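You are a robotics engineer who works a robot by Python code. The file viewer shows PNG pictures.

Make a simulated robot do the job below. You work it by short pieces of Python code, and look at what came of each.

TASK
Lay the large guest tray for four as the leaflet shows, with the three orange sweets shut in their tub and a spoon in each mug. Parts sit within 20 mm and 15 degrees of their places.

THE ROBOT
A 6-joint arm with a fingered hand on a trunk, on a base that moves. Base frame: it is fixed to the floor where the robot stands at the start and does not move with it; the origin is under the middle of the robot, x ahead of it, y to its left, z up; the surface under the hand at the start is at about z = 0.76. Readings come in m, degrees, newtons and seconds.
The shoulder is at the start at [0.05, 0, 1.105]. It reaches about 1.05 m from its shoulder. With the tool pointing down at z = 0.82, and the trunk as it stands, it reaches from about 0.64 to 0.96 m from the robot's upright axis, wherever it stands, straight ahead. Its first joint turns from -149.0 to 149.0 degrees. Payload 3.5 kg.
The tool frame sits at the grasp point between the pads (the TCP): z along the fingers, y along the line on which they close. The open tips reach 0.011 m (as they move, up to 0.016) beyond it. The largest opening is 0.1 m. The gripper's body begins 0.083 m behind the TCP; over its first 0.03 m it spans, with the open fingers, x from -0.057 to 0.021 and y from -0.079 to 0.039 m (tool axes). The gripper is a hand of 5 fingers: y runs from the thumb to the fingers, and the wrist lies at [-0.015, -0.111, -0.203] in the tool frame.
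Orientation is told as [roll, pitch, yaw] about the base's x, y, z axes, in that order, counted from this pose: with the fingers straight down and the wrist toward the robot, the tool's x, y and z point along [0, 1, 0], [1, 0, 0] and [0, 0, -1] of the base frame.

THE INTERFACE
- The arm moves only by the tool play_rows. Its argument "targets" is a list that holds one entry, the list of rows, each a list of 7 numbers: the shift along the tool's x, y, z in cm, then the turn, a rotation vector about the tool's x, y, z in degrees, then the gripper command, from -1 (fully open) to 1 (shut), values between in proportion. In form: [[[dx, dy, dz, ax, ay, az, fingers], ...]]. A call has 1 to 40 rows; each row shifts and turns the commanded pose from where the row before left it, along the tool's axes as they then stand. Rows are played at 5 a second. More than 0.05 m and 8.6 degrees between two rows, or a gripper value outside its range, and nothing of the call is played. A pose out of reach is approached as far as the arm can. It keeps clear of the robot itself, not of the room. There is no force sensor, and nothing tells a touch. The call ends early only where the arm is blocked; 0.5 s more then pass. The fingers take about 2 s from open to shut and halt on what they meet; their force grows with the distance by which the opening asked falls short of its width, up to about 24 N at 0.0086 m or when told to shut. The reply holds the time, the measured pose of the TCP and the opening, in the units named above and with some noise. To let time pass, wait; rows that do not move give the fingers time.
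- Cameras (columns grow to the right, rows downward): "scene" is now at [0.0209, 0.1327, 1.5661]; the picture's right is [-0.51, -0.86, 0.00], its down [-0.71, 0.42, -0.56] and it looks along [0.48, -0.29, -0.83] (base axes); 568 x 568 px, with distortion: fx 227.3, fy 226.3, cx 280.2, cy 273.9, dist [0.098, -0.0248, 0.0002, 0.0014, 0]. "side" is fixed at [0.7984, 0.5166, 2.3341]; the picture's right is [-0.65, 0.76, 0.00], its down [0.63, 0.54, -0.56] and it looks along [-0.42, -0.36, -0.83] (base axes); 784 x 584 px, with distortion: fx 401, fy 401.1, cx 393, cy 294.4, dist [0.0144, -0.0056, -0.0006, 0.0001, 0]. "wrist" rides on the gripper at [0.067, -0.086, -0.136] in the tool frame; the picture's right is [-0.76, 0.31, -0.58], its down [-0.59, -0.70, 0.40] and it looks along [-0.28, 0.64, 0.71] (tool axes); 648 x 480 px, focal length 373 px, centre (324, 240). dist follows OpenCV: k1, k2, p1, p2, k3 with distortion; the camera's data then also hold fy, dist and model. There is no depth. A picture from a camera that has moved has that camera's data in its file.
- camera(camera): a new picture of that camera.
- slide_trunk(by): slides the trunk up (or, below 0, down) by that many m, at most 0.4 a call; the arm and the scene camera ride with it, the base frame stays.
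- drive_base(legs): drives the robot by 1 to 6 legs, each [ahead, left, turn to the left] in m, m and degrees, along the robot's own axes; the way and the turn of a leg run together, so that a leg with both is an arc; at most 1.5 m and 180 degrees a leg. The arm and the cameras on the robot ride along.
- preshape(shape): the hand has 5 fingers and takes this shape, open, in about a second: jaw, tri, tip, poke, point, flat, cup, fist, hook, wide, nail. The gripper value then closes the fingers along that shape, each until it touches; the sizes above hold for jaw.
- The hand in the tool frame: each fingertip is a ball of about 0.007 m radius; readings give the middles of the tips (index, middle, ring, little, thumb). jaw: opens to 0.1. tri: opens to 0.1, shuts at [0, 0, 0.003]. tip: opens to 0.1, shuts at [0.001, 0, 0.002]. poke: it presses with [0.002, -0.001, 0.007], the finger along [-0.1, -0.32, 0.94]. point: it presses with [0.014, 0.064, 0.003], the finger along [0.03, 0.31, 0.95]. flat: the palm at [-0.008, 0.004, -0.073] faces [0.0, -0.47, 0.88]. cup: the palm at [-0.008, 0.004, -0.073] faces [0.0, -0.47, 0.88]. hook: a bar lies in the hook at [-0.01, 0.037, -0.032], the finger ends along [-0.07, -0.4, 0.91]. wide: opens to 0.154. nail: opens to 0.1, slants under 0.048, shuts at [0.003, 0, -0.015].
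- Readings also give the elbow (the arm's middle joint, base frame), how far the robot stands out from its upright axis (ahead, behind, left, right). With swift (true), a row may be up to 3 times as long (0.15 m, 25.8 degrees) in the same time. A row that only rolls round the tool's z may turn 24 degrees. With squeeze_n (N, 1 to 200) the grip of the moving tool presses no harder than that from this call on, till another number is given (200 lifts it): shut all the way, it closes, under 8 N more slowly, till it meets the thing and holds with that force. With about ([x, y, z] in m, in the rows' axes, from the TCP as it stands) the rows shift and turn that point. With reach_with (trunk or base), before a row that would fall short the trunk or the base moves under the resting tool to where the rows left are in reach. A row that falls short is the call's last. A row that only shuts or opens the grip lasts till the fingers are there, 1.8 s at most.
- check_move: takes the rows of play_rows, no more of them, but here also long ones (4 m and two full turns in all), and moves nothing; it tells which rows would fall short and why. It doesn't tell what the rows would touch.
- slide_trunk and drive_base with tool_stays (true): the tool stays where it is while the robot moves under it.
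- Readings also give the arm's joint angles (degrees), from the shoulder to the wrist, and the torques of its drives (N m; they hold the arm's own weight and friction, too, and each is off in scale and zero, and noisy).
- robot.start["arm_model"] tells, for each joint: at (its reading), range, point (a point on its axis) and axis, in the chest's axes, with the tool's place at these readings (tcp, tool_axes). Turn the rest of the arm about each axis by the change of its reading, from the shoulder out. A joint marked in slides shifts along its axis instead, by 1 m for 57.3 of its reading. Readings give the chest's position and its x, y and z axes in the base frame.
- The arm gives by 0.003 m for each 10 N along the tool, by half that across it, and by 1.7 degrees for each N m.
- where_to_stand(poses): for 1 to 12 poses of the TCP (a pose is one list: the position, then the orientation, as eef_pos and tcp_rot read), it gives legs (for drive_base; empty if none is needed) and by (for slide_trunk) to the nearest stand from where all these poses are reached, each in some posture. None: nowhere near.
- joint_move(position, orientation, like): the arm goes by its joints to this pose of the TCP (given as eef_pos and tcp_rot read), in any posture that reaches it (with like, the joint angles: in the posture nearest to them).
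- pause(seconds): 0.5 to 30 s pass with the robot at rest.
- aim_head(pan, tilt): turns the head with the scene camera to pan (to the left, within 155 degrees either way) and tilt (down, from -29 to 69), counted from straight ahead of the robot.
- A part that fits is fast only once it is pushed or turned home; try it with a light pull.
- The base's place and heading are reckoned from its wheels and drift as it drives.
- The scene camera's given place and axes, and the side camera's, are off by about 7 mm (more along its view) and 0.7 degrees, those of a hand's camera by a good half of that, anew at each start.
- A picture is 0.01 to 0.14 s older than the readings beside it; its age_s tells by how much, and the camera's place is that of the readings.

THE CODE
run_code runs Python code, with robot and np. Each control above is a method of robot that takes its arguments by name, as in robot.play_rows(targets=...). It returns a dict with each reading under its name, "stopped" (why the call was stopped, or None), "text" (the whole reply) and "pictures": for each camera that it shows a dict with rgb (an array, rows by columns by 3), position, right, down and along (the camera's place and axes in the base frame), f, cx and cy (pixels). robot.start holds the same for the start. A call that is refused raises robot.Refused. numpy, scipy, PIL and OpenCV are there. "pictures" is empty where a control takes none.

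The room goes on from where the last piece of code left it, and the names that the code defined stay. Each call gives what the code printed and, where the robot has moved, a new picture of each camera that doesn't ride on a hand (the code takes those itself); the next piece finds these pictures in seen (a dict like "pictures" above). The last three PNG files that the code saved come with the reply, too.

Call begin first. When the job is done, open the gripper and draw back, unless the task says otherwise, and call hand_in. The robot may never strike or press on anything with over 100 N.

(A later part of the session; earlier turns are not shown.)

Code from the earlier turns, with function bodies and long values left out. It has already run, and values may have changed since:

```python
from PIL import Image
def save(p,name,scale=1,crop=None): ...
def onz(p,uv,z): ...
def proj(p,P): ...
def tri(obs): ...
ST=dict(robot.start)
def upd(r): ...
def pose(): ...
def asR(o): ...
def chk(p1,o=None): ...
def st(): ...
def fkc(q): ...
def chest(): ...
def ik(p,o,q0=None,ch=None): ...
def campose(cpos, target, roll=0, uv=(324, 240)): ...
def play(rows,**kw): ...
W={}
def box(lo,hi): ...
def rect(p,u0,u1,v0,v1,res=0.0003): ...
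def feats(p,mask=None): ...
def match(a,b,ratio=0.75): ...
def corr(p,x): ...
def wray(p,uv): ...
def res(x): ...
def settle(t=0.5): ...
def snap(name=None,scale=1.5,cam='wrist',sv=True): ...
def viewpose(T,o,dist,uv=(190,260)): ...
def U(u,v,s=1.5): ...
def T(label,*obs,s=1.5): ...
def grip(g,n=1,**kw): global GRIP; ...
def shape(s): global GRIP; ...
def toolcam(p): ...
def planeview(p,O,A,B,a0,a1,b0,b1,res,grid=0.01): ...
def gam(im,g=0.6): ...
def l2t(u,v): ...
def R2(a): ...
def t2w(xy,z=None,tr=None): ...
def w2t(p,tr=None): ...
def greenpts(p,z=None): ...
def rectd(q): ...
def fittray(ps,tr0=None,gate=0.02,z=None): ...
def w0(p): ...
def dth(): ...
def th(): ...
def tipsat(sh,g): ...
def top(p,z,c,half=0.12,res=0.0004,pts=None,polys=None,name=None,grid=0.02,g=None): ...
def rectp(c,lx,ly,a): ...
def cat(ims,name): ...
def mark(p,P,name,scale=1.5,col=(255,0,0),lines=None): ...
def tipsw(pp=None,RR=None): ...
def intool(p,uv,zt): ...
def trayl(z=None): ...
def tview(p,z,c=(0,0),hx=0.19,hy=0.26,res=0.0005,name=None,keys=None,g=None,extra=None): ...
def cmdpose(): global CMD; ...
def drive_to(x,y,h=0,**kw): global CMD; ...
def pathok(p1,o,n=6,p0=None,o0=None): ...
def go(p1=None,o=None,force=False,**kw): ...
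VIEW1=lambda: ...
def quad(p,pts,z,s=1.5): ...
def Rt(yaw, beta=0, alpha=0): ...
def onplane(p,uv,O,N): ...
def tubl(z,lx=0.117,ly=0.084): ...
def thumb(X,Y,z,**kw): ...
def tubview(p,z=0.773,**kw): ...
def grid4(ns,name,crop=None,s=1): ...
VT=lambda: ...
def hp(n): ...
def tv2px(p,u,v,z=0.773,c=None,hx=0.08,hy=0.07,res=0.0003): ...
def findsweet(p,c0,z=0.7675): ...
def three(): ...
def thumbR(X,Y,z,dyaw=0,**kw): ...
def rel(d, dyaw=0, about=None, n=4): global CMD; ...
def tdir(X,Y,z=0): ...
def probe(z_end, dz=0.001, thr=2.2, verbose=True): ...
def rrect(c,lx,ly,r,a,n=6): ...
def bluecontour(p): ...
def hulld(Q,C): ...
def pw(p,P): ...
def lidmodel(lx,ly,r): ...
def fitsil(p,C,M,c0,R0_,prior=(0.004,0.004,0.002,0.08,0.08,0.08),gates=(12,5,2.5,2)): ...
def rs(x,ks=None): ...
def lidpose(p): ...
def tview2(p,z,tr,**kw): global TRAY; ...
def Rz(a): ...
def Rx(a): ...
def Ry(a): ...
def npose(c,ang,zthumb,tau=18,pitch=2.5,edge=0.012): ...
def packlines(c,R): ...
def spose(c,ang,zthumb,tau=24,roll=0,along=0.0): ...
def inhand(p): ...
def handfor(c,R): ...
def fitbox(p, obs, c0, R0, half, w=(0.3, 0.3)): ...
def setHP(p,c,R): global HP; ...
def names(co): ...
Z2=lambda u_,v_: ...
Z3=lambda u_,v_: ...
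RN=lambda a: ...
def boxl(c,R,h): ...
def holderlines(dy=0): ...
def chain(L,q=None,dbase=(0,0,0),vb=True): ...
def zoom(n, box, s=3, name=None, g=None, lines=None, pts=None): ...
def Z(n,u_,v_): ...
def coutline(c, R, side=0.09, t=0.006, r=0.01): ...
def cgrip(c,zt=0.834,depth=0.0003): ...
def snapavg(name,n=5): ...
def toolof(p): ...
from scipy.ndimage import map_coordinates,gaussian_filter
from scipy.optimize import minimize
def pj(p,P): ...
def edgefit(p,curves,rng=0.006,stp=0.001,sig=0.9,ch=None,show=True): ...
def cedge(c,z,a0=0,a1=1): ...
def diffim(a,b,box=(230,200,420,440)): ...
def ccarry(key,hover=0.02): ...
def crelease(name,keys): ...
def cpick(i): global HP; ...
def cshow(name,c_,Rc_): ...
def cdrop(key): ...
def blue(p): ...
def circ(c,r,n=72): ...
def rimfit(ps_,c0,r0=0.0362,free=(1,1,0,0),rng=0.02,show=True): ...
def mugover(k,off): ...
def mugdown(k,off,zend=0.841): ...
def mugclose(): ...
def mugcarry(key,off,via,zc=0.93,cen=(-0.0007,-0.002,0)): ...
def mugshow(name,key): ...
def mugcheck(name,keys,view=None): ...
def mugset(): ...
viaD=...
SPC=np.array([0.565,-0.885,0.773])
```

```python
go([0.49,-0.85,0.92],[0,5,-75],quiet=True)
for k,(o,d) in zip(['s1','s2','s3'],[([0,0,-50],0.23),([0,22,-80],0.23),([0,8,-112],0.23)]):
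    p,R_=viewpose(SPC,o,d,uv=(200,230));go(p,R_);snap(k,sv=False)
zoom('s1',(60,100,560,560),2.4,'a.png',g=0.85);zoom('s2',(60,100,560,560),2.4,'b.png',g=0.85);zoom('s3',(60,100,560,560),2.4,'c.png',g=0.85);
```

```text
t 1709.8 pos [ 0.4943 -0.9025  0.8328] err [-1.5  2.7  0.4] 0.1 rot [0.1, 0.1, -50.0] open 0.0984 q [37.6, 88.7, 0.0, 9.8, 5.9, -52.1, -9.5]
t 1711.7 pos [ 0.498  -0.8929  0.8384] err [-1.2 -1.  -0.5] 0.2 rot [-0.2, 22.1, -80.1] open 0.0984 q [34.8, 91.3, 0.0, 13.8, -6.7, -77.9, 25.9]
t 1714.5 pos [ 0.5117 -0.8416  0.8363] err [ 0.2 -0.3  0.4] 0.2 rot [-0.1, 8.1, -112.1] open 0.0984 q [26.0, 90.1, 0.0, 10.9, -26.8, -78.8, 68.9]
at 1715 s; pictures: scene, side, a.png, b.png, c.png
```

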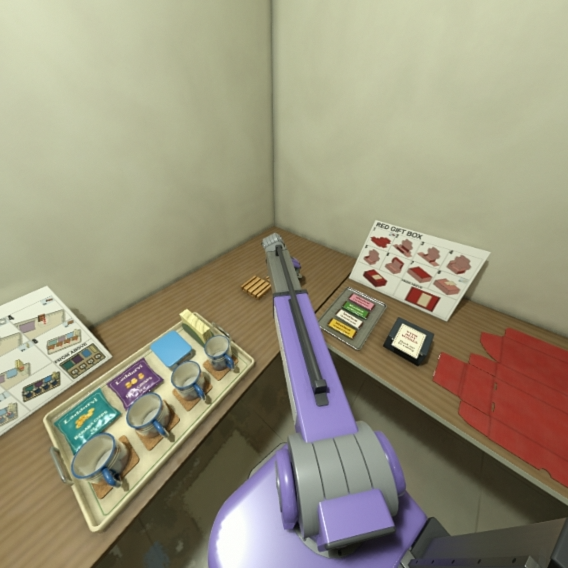

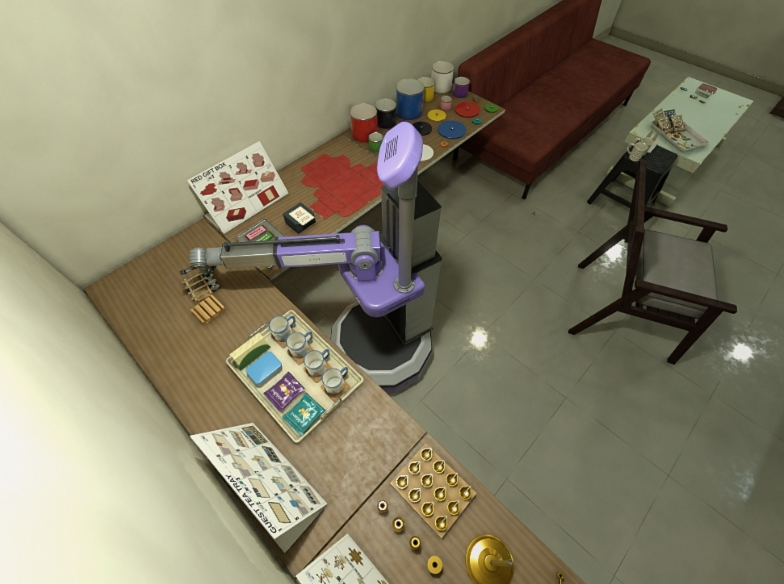

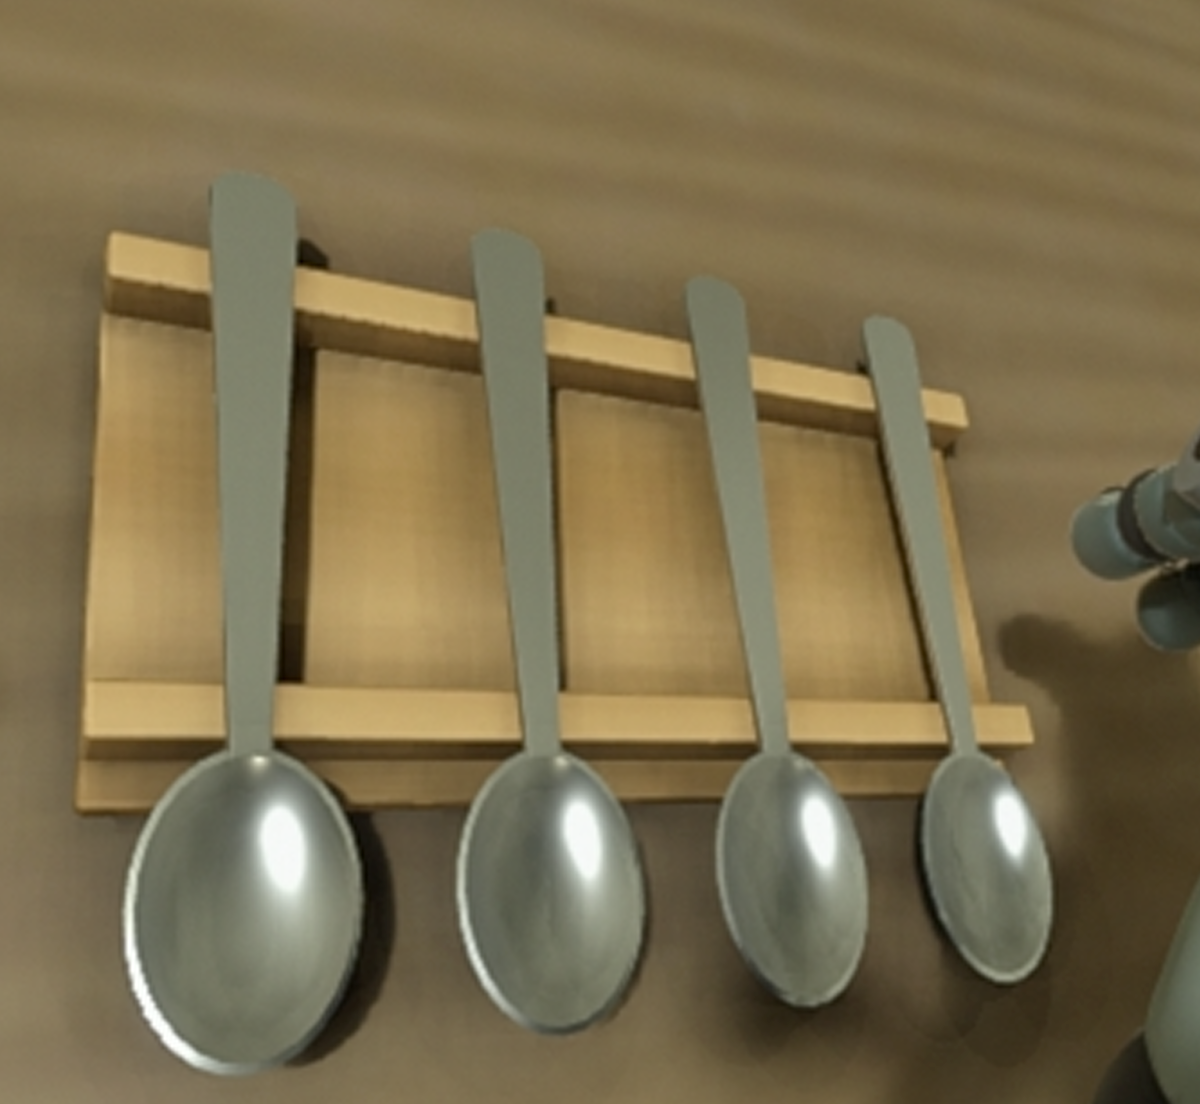

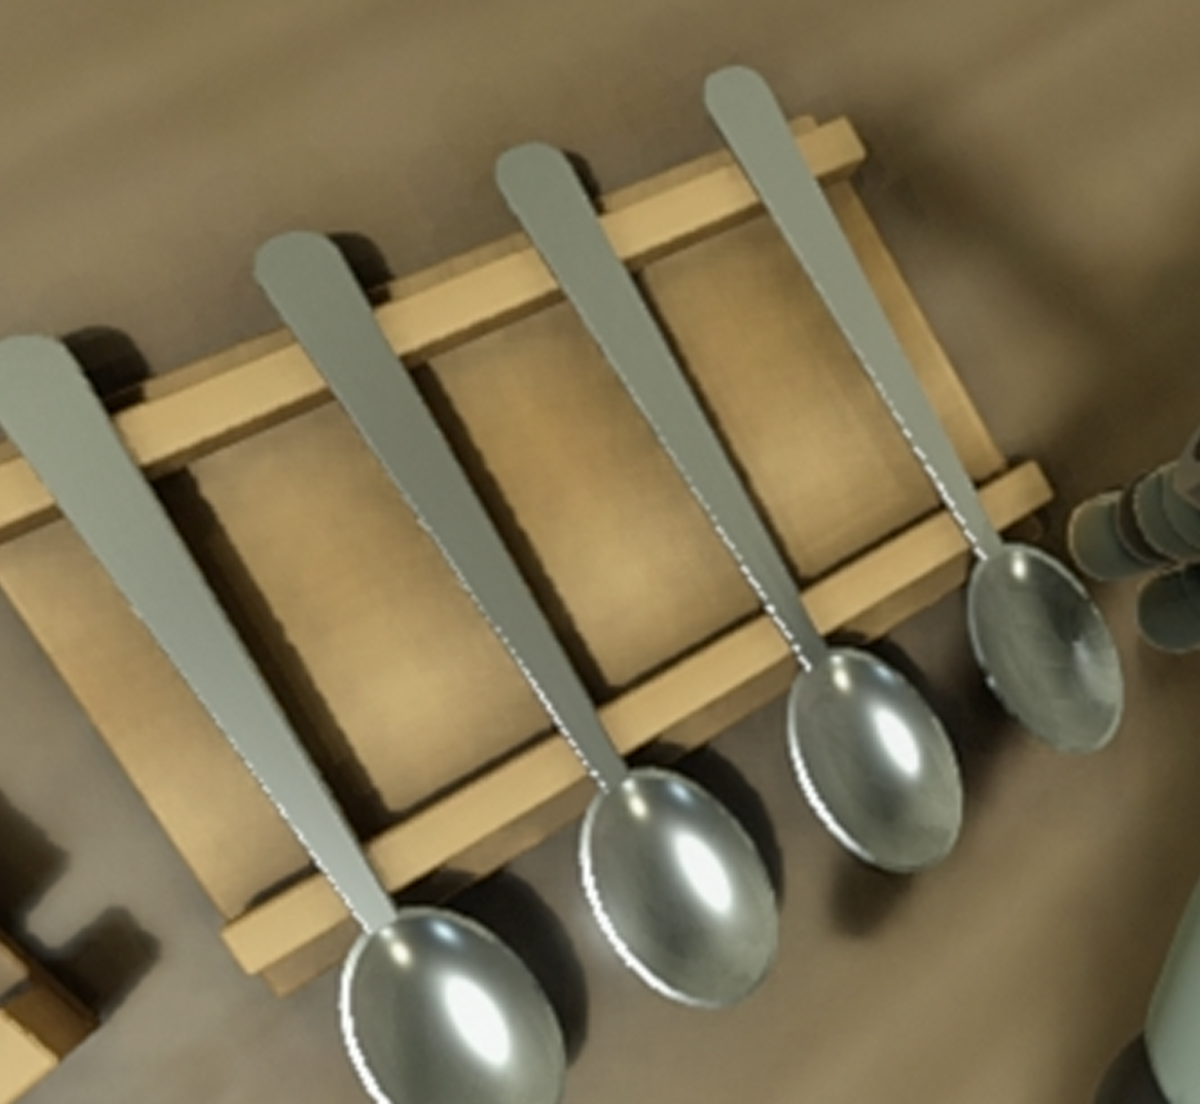

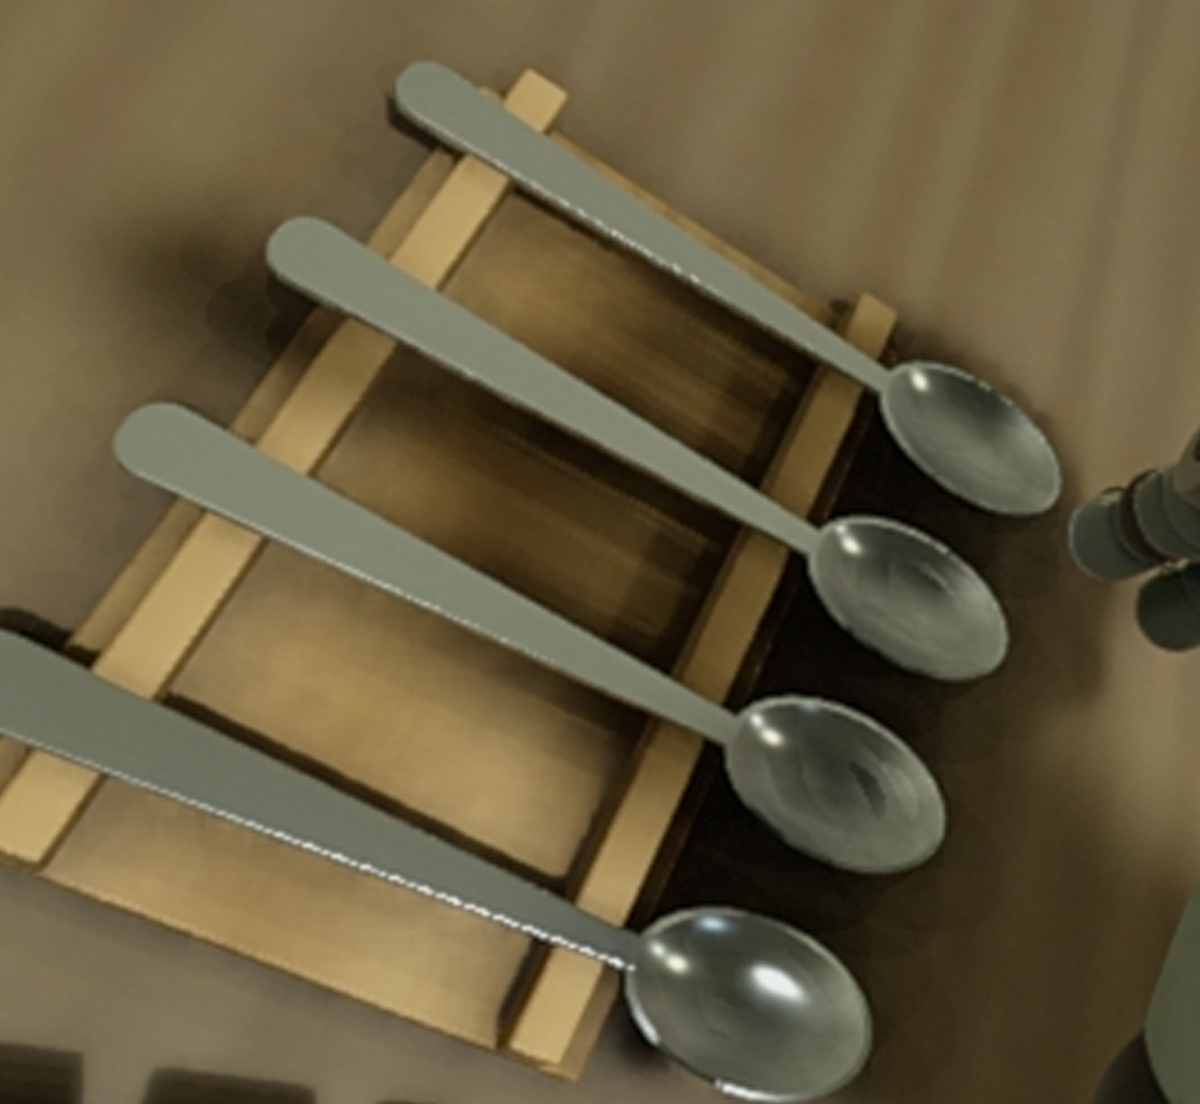

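```python
T('far rail right back',Z('s1',961,394),Z('s2',846,116),Z('s3',528,68))
T('far rail right front',Z('s1',968,428),Z('s2',865,151),Z('s3',567,94))
T('near rail right back',Z('s1',1028,706),Z('s2',1033,460),Z('s3',863,291))
T('near rail right front',Z('s1',1033,743),Z('s2',1053,497),Z('s3',897,314))
T('near rail left back',Z('s1',87,682),Z('s2',221,934),Z('s3',510,1048))
T('near rail left front',Z('s1',85,738),Z('s2',249,975),Z('s3',559,1067))
T('board left front',Z('s1',77,808),Z('s2',278,996),Z('s3',574,1080))
T('board right back',Z('s2',808,115),Z('s3',484,88))
T('neck2',Z('s1',543,752),Z('s2',616,783),Z('s3',733,726));T('neck3',Z('s1',775,752),Z('s2',820,661),Z('s3',814,541));T('neck4',Z('s1',964,752),Z('s2',994,553),Z('s3',885,383))
T('end2',Z('s1',505,230),Z('s2',285,237),Z('s3',119,422));T('end4',Z('s1',882,317),Z('s2',727,68),Z('s3',402,75))
ims=[top(W[n],0.7755,(0.567,-0.89),half=0.095,res=0.0003,grid=0.01,g=0.85) for n in ['s1','s2','s3']]
Image.fromarray(np.hstack(ims[:2])).save('a.png');Image.fromarray(ims[2]).save('b.png')
for g in [0.2,0.4,0.6,0.8,1]: print(g,'nail',tipsat('nail',g).round(4)[[0,1,4]].tolist(),'tip',tipsat('tip',g).round(4)[[0,1,4]].tolist(),'tri',tipsat('tri',g).round(4)[[0,1,4]].tolist())
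```

```text
far rail right back [ 0.5916 -0.9758  0.778 ] [0.3 0.6 0.4]
far rail right front [ 0.5847 -0.9751  0.7764] [0.6 1.2 0.7]
near rail right back [ 0.5241 -0.9597  0.7765] [0.6 1.1 0.4]
near rail right front [ 0.5168 -0.9573  0.7768] [0.4 0.9 0.6]
near rail left back [ 0.5605 -0.8147  0.7768] [0.3 0.6 0.4]
near rail left front [ 0.5534 -0.813   0.7764] [0.4 0.9 0.6]
board left front [ 0.5481 -0.8117  0.7649] [0.4 0.8 0.6]
board right back [ 0.5971 -0.9728  0.7726] [0.2 0.2]
neck2 [ 0.537  -0.8663  0.7798] [0.6 0.7 1. ]
neck3 [ 0.5276 -0.903   0.7793] [0.5 0.3 0.7]
neck4 [ 0.5184 -0.9396  0.7792] [0.4 0.5 0.6]
end2 [ 0.6286 -0.8897  0.7792] [0.2 0.  0.2]
end4 [ 0.6097 -0.9629  0.7794] [0.5 0.6 0.5]
0.2 nail [[0.0016, 0.0274, -0.014], [-0.0091, -0.0109, -0.0319], [0.0017, -0.0272, -0.0136]] tip [[-0.0004, 0.026, 0.004], [-0.0091, -0.0125, -0.0321], [-0.0001, -0.0287, 0.0036]] tri [[0.0092, 0.0278, 0.0041], [-0.009, 0.027, 0.0042], [-0.0, -0.0279, 0.003]]
0.4 nail [[0.0027, 0.0224, -0.014], [-0.0091, -0.0106, -0.032], [0.0023, -0.0226, -0.0145]] tip [[0.0005, 0.0221, 0.004], [-0.0092, -0.0128, -0.0321], [-0.0002, -0.023, 0.0033]] tri [[0.0086, 0.0228, 0.0042], [-0.0092, 0.0224, 0.0035], [-0.0003, -0.0221, 0.003]]
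0.6 nail [[0.0037, 0.0175, -0.014], [-0.0091, -0.0113, -0.0319], [0.0026, -0.0179, -0.0148]] tip [[0.0009, 0.0176, 0.0039], [-0.0092, -0.0128, -0.0321], [-0.0001, -0.0179, 0.003]] tri [[0.0085, 0.0174, 0.0044], [-0.009, 0.0172, 0.0032], [-0.0004, -0.0172, 0.0032]]
0.8 nail [[0.0044, 0.0118, -0.015], [-0.0088, -0.0128, -0.0331], [0.0025, -0.0129, -0.015]] tip [[0.0011, 0.0111, 0.0029], [-0.0093, -0.0125, -0.0322], [0.0001, -0.0133, 0.0032]] tri [[0.0086, 0.0117, 0.004], [-0.0086, 0.0107, 0.0035], [0.0001, -0.012, 0.0032]]
1 nail [[0.0051, 0.0032, -0.0182], [-0.0074, -0.0145, -0.0386], [0.0028, -0.0064, -0.0164]] tip [[0.0029, 0.0028, 0.0005], [-0.0095, -0.0114, -0.0328], [0.0005, -0.0076, 0.004]] tri [[0.0082, 0.0056, 0.0021], [-0.0091, 0.0018, 0.0033], [0.0014, -0.0027, 0.0018]]
at 1715 s; pictures: a.png, b.png
```

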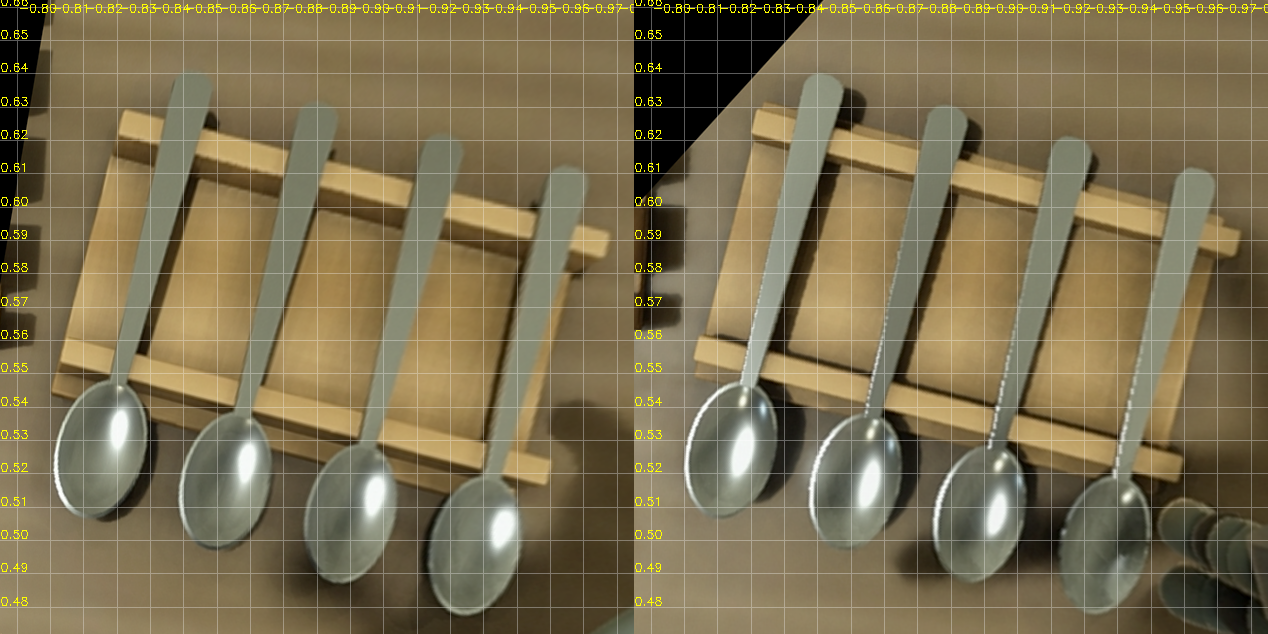

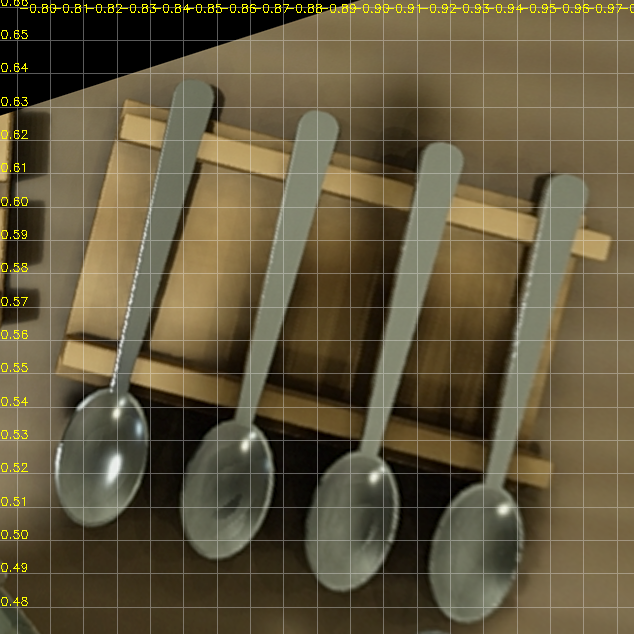

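```python
ASP=-14.3;sd=Rz(ASP)@[1,0,0];sl=Rz(ASP)@[0,1,0]
SE=[np.array([0.6286,-0.8897,0.7781])+sl*0.0378*(1-i) for i in range(4)]   # handle ends, mid thickness
def spoonpts(z=0.00125):
    # spoon frame: origin at handle end, x towards the handle end, z = concave side
    h=[[-0.0945,0.0026],[-0.005,0.006],[-0.0015,0.0045],[0,0.0015]];P=h+[[a,-b] for a,b in h[::-1]]
    a=np.linspace(0,2*np.pi,24);B=np.c_[-0.1155+0.021*np.cos(a),0.0135*np.sin(a)]
    return [np.c_[np.array(P),np.full(len(P),z)],np.c_[B,np.full(len(B),z)]]
def spoonl(e,R): return [e+Q@R.T for Q in spoonpts()]
TP=np.array([[0.0008,0.013,0.0034],[0,-0.0138,0.0032]])
def spgrip(e,tau=20,back=0.0085,dz=0):
    R=Rt(ASP-90,-tau);m=TP.mean(0);return e-sd*back+[0,0,dz]-R@m,R
pg,Rg=spgrip(SE[0]);print(pg)
go([0.56,-0.83,0.86],Rt(ASP-90,-5),quiet=True)
shape('tip');grip(0.55,n=2);print(np.array(ST['fingertips']).round(4),ST['opening'])
assert chain([pose(),(pg+[0,0,0.03],Rg),(pg,Rg)])<0.1
go(pg+[0,0,0.04],Rg);go(pg+[0,0,0.018],Rg,step=0.008);snap('s4',sv=False)
zoom('s4',(330,260,760,680),2.5,'a.png',g=0.8,lines=sum([spoonl(e,Rz(ASP)) for e in SE],[]),pts=tipsw(*toolof(W['s4']))[[0,4]]);
```

```text
[ 0.6303 -0.8515  0.7813]
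[[ 0.0004  0.0182  0.0041]
 [-0.0087 -0.0116 -0.0322]
 [-0.023  -0.0173 -0.0411]
 [-0.0323 -0.0157 -0.0492]
 [ 0.0002 -0.0187  0.0026]] 0.0227
[ 0.559 -0.831  0.859] [ 20.  91.   0.  12. -36. -79.  66.] err 0.0 min|q6| 999 wrist [ 0.589 -0.724  1.063] cam [ 0.66  -0.763  0.989]
[ 0.63  -0.852  0.811] [ 16.  87.   0.  19. -41. -89.  63.] err 0.0 min|q6| 81 wrist [ 0.711 -0.758  1.007] cam [ 0.761 -0.791  0.916]
[ 0.63  -0.852  0.781] [ 16.  85.   0.  19. -41. -88.  64.] err 0.0 min|q6| 88 wrist [ 0.711 -0.758  0.977] cam [ 0.761 -0.791  0.886]
t 1722.2 pos [ 0.6299 -0.8512  0.8216] err [-0.4  0.3  0.3] 0.2 rot [-19.9, 0.1, -104.1] open 0.0227 q [16.5, 87.6, 0.0, 18.7, -41.3, -89.6, 62.1]
t 1723.7 pos [ 0.6293 -0.8517  0.7983] err [-1.  -0.2 -1. ] 0.3 rot [-19.9, 0.2, -104.1] open 0.0227 q [16.5, 86.0, 0.0, 18.8, -41.3, -88.4, 63.2]
at 1724 s; pictures: scene, side, a.png
```

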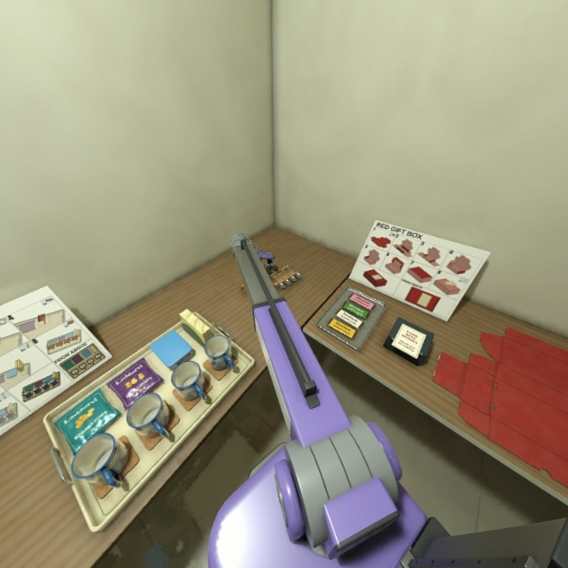

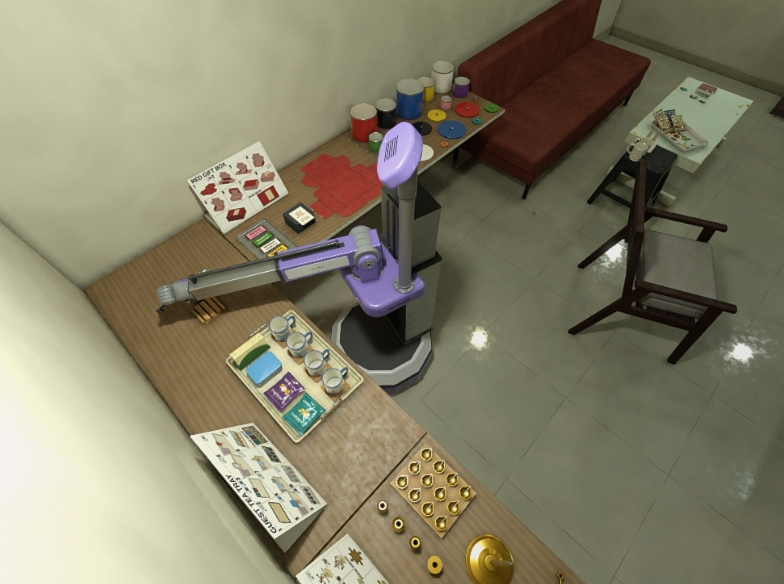

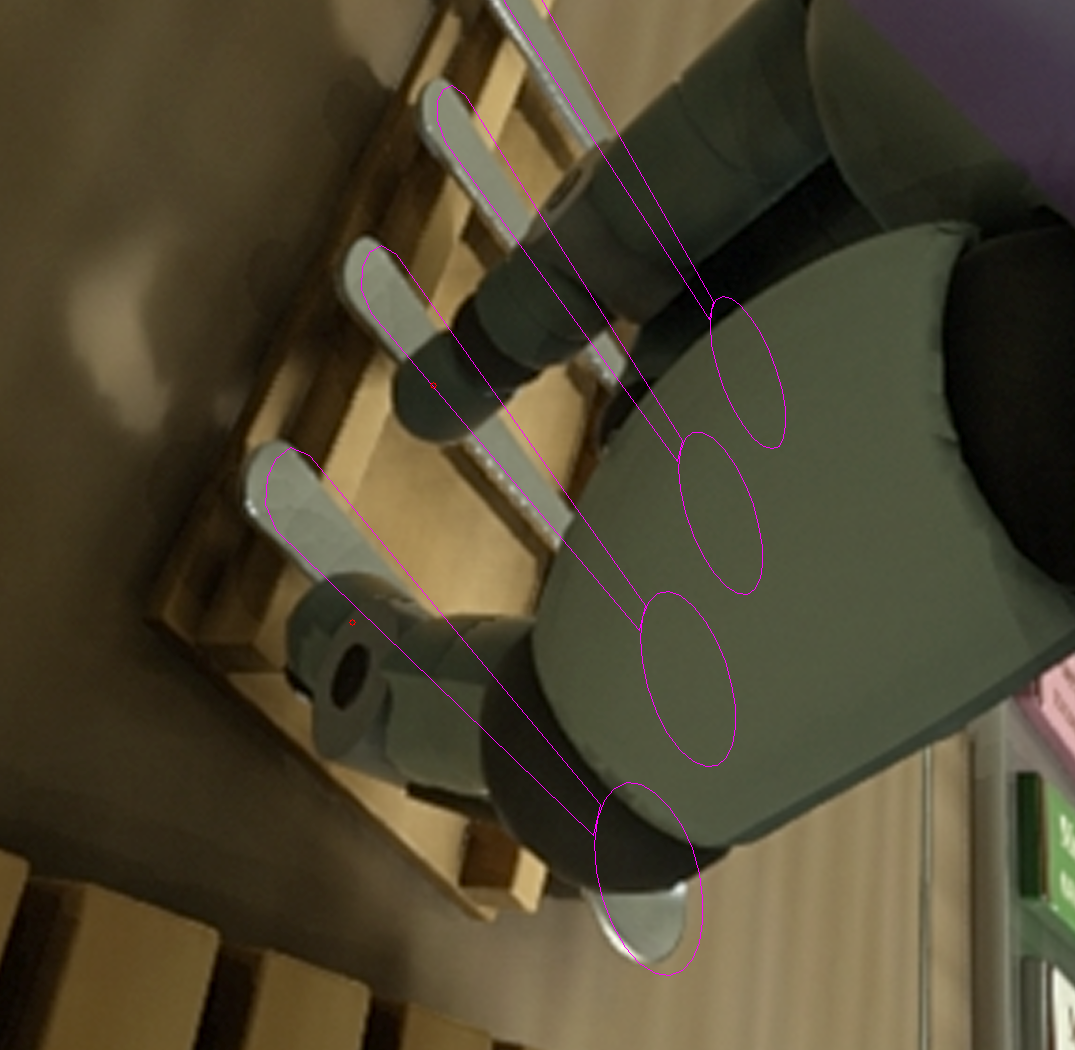

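```python
for k,dv in [('s5',-sd*0.05+[0,0,0.03]),('s6',-sd*0.06-sl*0.05+[0,0,0.05]),('s7',-sd*0.03+sl*0.03+[0,0,0.06])]:
    go(pg+dv,Rg,quiet=True);snap(k,sv=False)
def grey(p):
    I=p['rgb'].astype(float);return np.clip((I[...,2]+5)/(I[...,0]+5),0.4,1.1)
def hcurve(e,L=0.014):
    P=np.array([[-L,0.0057],[-0.005,0.006],[-0.003,0.0056],[-0.0015,0.0045],[-0.0004,0.0028],[0,0.001]]);P=np.vstack([P,P[::-1]*[1,-1]])
    s=np.r_[0,np.cumsum(np.linalg.norm(np.diff(P,axis=0),axis=1))];t=np.linspace(0,s[-1],40);P=np.c_[np.interp(t,s,P[:,0]),np.interp(t,s,P[:,1])]
    z=np.interp(P[:,1],[-0.002,0.002],[0.00125,-0.00125])
    return e+np.c_[P,z]@Rz(ASP).T
def multifit(ps_,curves,chf,free=(1,1,1),rng=0.004,d0=(0,0,0)):
    P=np.vstack(curves);Tn=np.vstack([np.gradient(c,axis=0) for c in curves]);D=[]
    for p in ps_:
        I=chf(p);gx=gaussian_filter(I,0.9,order=(0,1));gy=gaussian_filter(I,0.9,order=(1,0))
        t=pj(p,P+Tn*0.01)-pj(p,P);t/=np.linalg.norm(t,axis=1)[:,None];D.append((p,gx,gy,np.c_[-t[:,1],t[:,0]]))
    def sc(d):
        s=0
        for p,gx,gy,nr in D:
            uv=pj(p,P+d).T[::-1];s+=np.mean(map_coordinates(gx,uv,order=1)*nr[:,0]+map_coordinates(gy,uv,order=1)*nr[:,1])
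        return s/len(D)
    a=np.arange(-rng,rng+1e-9,0.0008);G3=np.array(np.meshgrid(*[a if f else [0] for f in free])).reshape(3,-1).T+d0
    d=G3[np.argmax([sc(x) for x in G3])];k=np.array(free,bool)
    def f(y):
        x=d.copy();x[k]+=y/1000;return -sc(x)
    r=minimize(f,np.zeros(k.sum()),method='Nelder-Mead',options=dict(initial_simplex=np.r_[np.zeros((1,k.sum())),np.eye(k.sum())*0.5]))
    d[k]+=r.x/1000;print('fit mm',(d*1000).round(1),round(-r.fun,4));return d
cur=[hcurve(e) for e in SE]
d=multifit([W[k] for k in ['s4','s5','s6','s7']],cur,grey)
multifit([W[k] for k in ['s1','s2','s3']],cur,grey)
for k in ['s4','s5','s6','s7']: multifit([W[k]],cur,grey,free=(1,1,0),d0=d)
ims=[]
for k in ['s4','s5','s6','s7']:
    uv=(proj(W[k],SE[1])+0.5)*1.5;ims.append(zoom(k,(int(uv[0])-110,int(uv[1])-110,int(uv[0])+110,int(uv[1])+110),2.5,None,g=0.8,lines=[c_+d for c_ in cur]))
Image.fromarray(np.vstack([np.hstack(ims[:2]),np.hstack(ims[2:])])).save('a.png')
```

```text
fit mm [ 0.7 -1.1 -0.9] 0.0851
fit mm [-0.5  0.3  1.6] 0.0743
fit mm [ 1.3 -0.6 -0.9] 0.0963
fit mm [ 2.   1.2 -0.9] 0.1027
fit mm [ 0.6 -1.2 -0.9] 0.1137
fit mm [-0.1 -1.4 -0.9] 0.1193
at 1728 s; pictures: scene, side, a.png
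```

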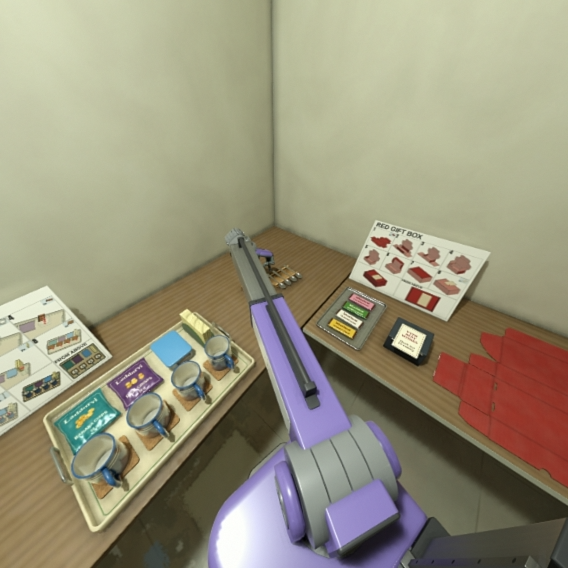

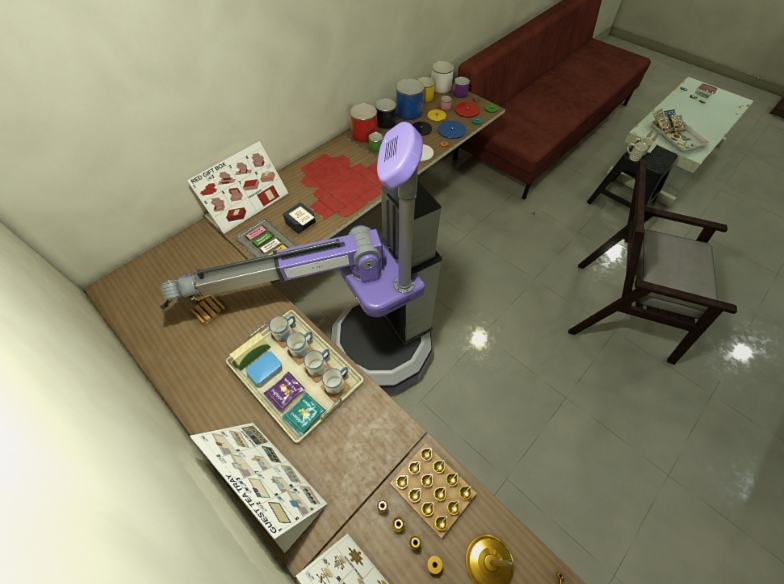

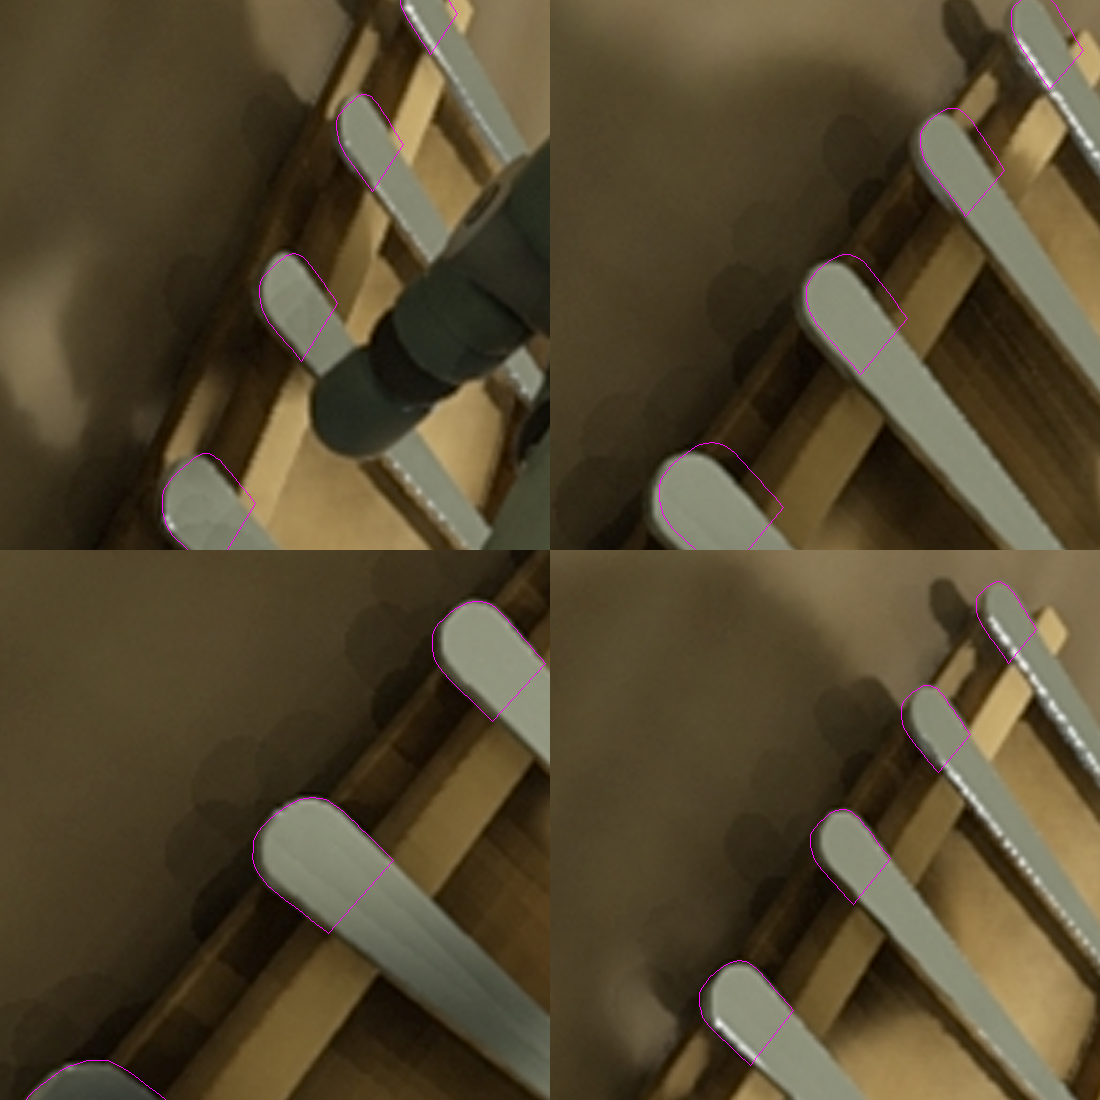

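```python
SE=[e+[0.001,-0.0005,-0.0007] for e in SE]
def spdown(i,tau=20):
    pg,Rg=spgrip(SE[i],tau)
    go(pg+[0,0,0.02],Rg,quiet=True);t0=ST['joint torques'];go(pg+[0,0,0.006],Rg,step=0.005,quiet=True);go(pg,Rg,step=0.003);print(t0,ST['joint torques'])
    p=snap('s8',sv=False);tp,tR=toolof(p)
    return pg,Rg,tp,tR
pg,Rg,tp,tR=spdown(0)
d=multifit([W['s8']],[hcurve(e) for e in SE],grey,free=(1,1,0))
print('tips rel. handle end',((tipsw(tp,tR)[[0,4]]-SE[0]-d)@Rz(ASP)).round(4),((tipsw()[[0,4]]-SE[0]-d)@Rz(ASP)).round(4))
zoom('s8',(380,300,680,600),3,'a.png',g=0.7,lines=[hcurve(e+d) for e in SE],pts=tipsw(tp,tR)[[0,4]]);
```

```text
t 1732.1 pos [ 0.6317 -0.8527  0.783 ] err [ 0.4 -0.7  2.4] 0.5 rot [-20.2, -0.2, -103.9] open 0.0229 q [16.4, 84.9, 0.0, 19.0, -41.5, -87.6, 63.9]
[-0.95, 20.42, 0.12, -2.3, -1.07, 0.03, -0.01] [-0.08, 17.34, 0.03, -3.89, -0.43, -0.16, -0.03]
fit mm [-1.3 -0.4  0. ] 0.0824
tips rel. handle end [[-0.0076 -0.0186  0.0024]
 [-0.008   0.0182  0.0036]] [[-0.007  -0.0185  0.0017]
 [-0.0074  0.0183  0.0029]]
at 1732 s; pictures: scene, side, a.png
```

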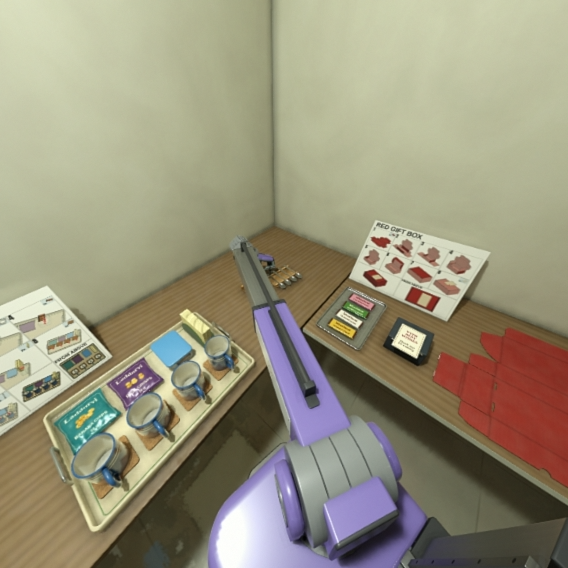

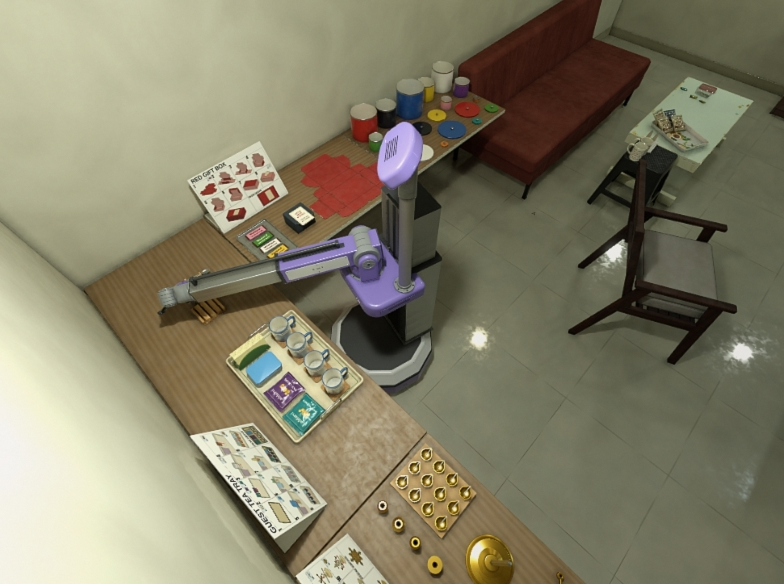

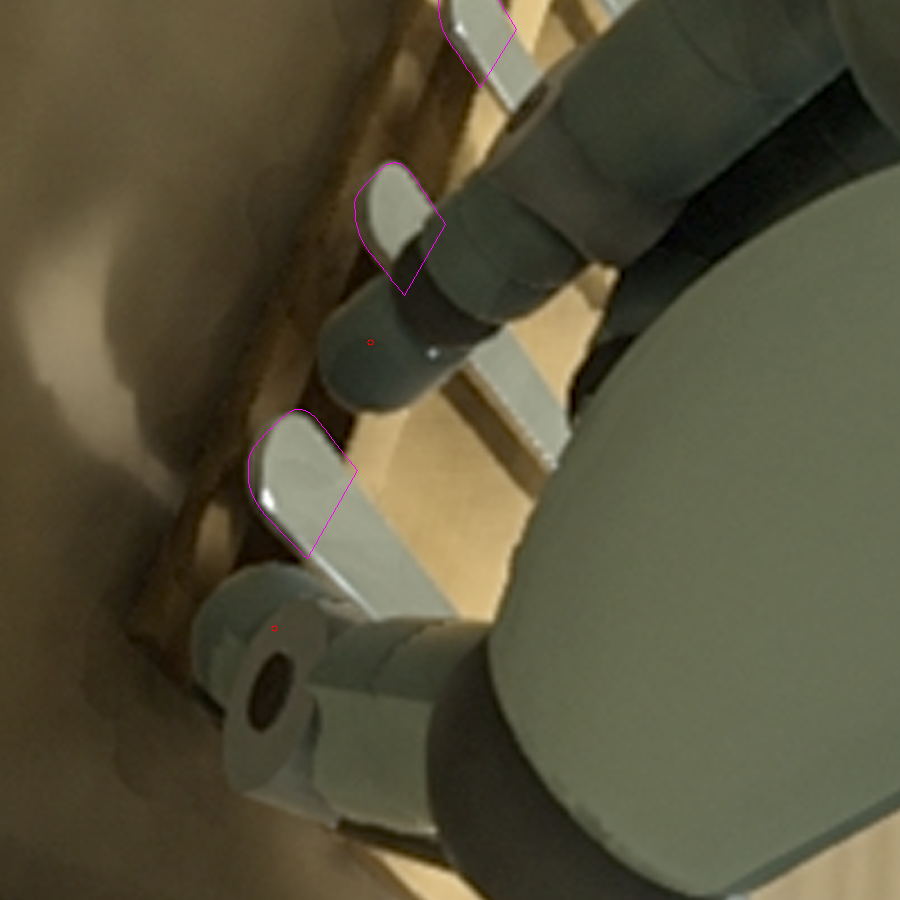

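```python
rel([0,0,0.015],n=3);grip(0.58,n=2)
SE=[e+[-0.0006,0,0] for e in SE]
def spdown(i,tau=20,back=0.034):
    pg,Rg=spgrip(SE[i],tau,back)
    go(pg+[0,0,0.018],Rg,quiet=True);t0=ST['joint torques'];go(pg+[0,0,0.006],Rg,step=0.005,quiet=True);go(pg,Rg,step=0.003);print(t0,ST['joint torques'])
    p=snap('s8',sv=False);tp,tR=toolof(p)
    d=multifit([p],[hcurve(e) for e in SE[i:]],grey,free=(1,1,0))
    print('tips rel. handle end',((tipsw(tp,tR)[[0,4]]-SE[i]-d)@Rz(ASP)).round(4),((tipsw()[[0,4]]-SE[i]-d)@Rz(ASP)).round(4))
    zoom('s8',(340,270,700,630),2.5,'a.png',g=0.7,lines=[hcurve(e+d) for e in SE[i:]],pts=tipsw(tp,tR)[[0,4]])
    return d,tp,tR
d,tp,tR=spdown(0,25)
```

```text
t 1740.0 pos [ 0.6079 -0.8465  0.7798] err [ 1.6 -0.7 -0.8] 0.2 rot [-24.9, 0.1, -104.2] open 0.0251 q [16.7, 84.2, 0.0, 18.6, -43.2, -90.6, 61.3]
[-0.36, 20.38, 0.06, -2.72, -1.12, -0.08, 0.0] [-0.71, 20.4, -0.33, -3.82, -1.17, -0.08, -0.03]
fit mm [-1.5 -1.4  0. ] 0.085
tips rel. handle end [[-0.0336 -0.0169 -0.0009]
 [-0.033   0.0187 -0.0011]] [[-0.0316 -0.0158 -0.0007]
 [-0.031   0.0198 -0.0009]]
at 1740 s; pictures: scene, side, a.png
```

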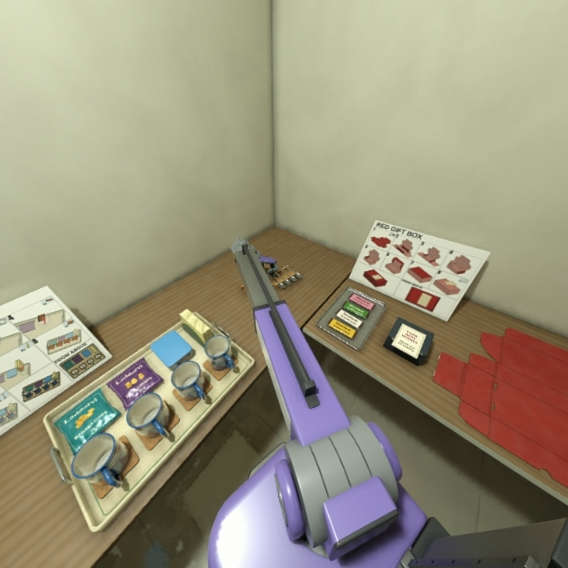

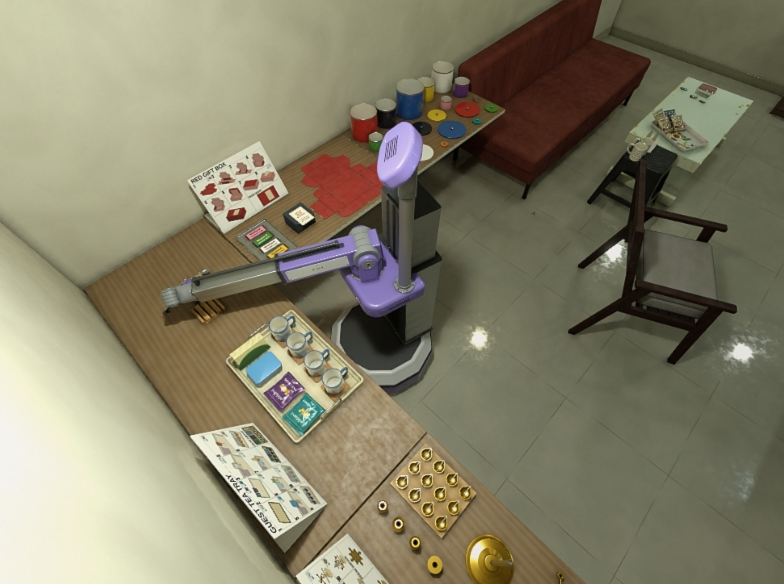

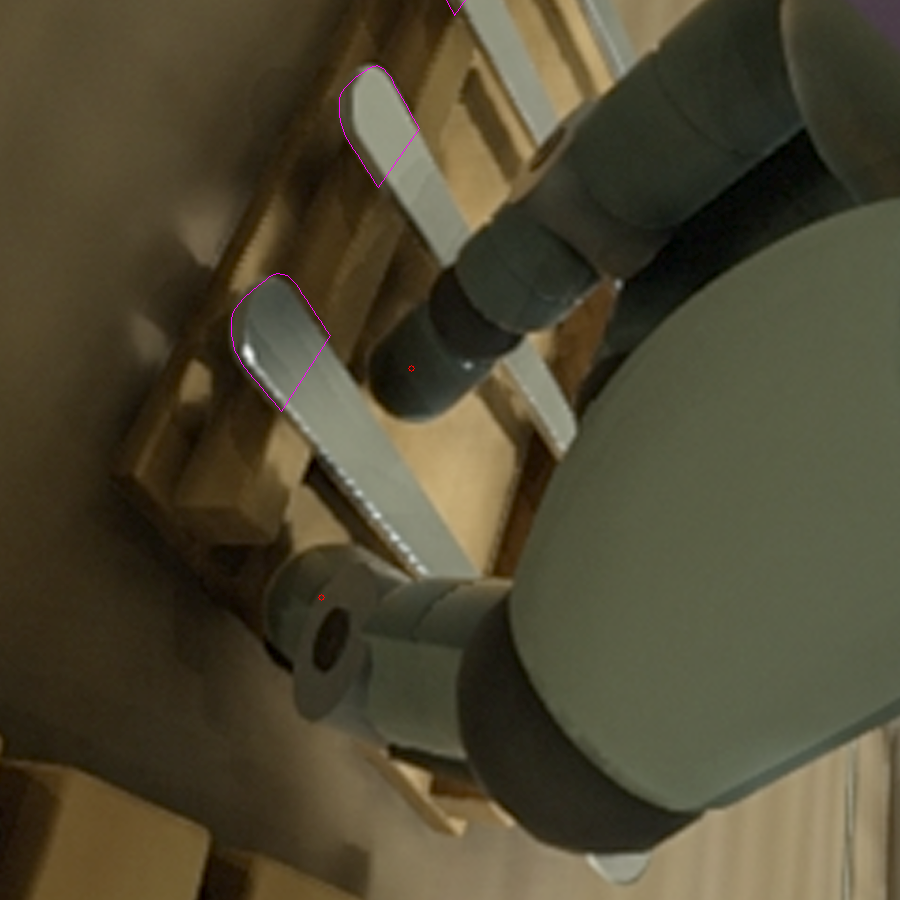

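```python
rel(-sl*0.0008,n=1)
grip(1,n=5,squeeze_n=6);st();print(np.array(ST['fingertips'])[[0,4]]);snap('s9',sv=False)
tp,tR=toolof(W['s9']);HP=(tR.T@(SE[0]+d-tp),tR.T@Rz(ASP))
rel([0,0,0.008],n=4);snap('s10',sv=False);st();robot.pause(seconds=1.5);settle();snap('s11',sv=False);print(np.array(ST['fingertips'])[[0,4]])
ims=[]
for n in ['s9','s10','s11']:
    W['tmp']=toolcam(W[n]);ims.append(zoom('tmp',(380,330,680,700),1.7,None,g=0.7,lines=spoonl(*HP)))
Image.fromarray(np.hstack(ims)).save('a.png')
```

```text
t 1743.6 pos [0.608, -0.8467, 0.7795] rot [-25.0, 0.0, -104.2] open 0.005 q [16.8, 84.2, 0.0, 18.6, -43.2, -90.6, 61.3] base [0.0135, -0.2628, -19.9] trunk [-0.548, 0.162]
[[ 0.0005  0.0122  0.0029]
 [-0.0009 -0.0077  0.0033]]
t 1745.4 pos [0.607, -0.8463, 0.7861] rot [-25.0, 0.0, -104.2] open 0.0051 q [16.8, 84.7, 0.0, 18.6, -43.2, -90.9, 60.9] base [0.0135, -0.2628, -19.9] trunk [-0.548, 0.162]
[[ 0.0005  0.0122  0.0029]
 [-0.0009 -0.0077  0.0033]]
at 1747 s; pictures: scene, side, a.png
```

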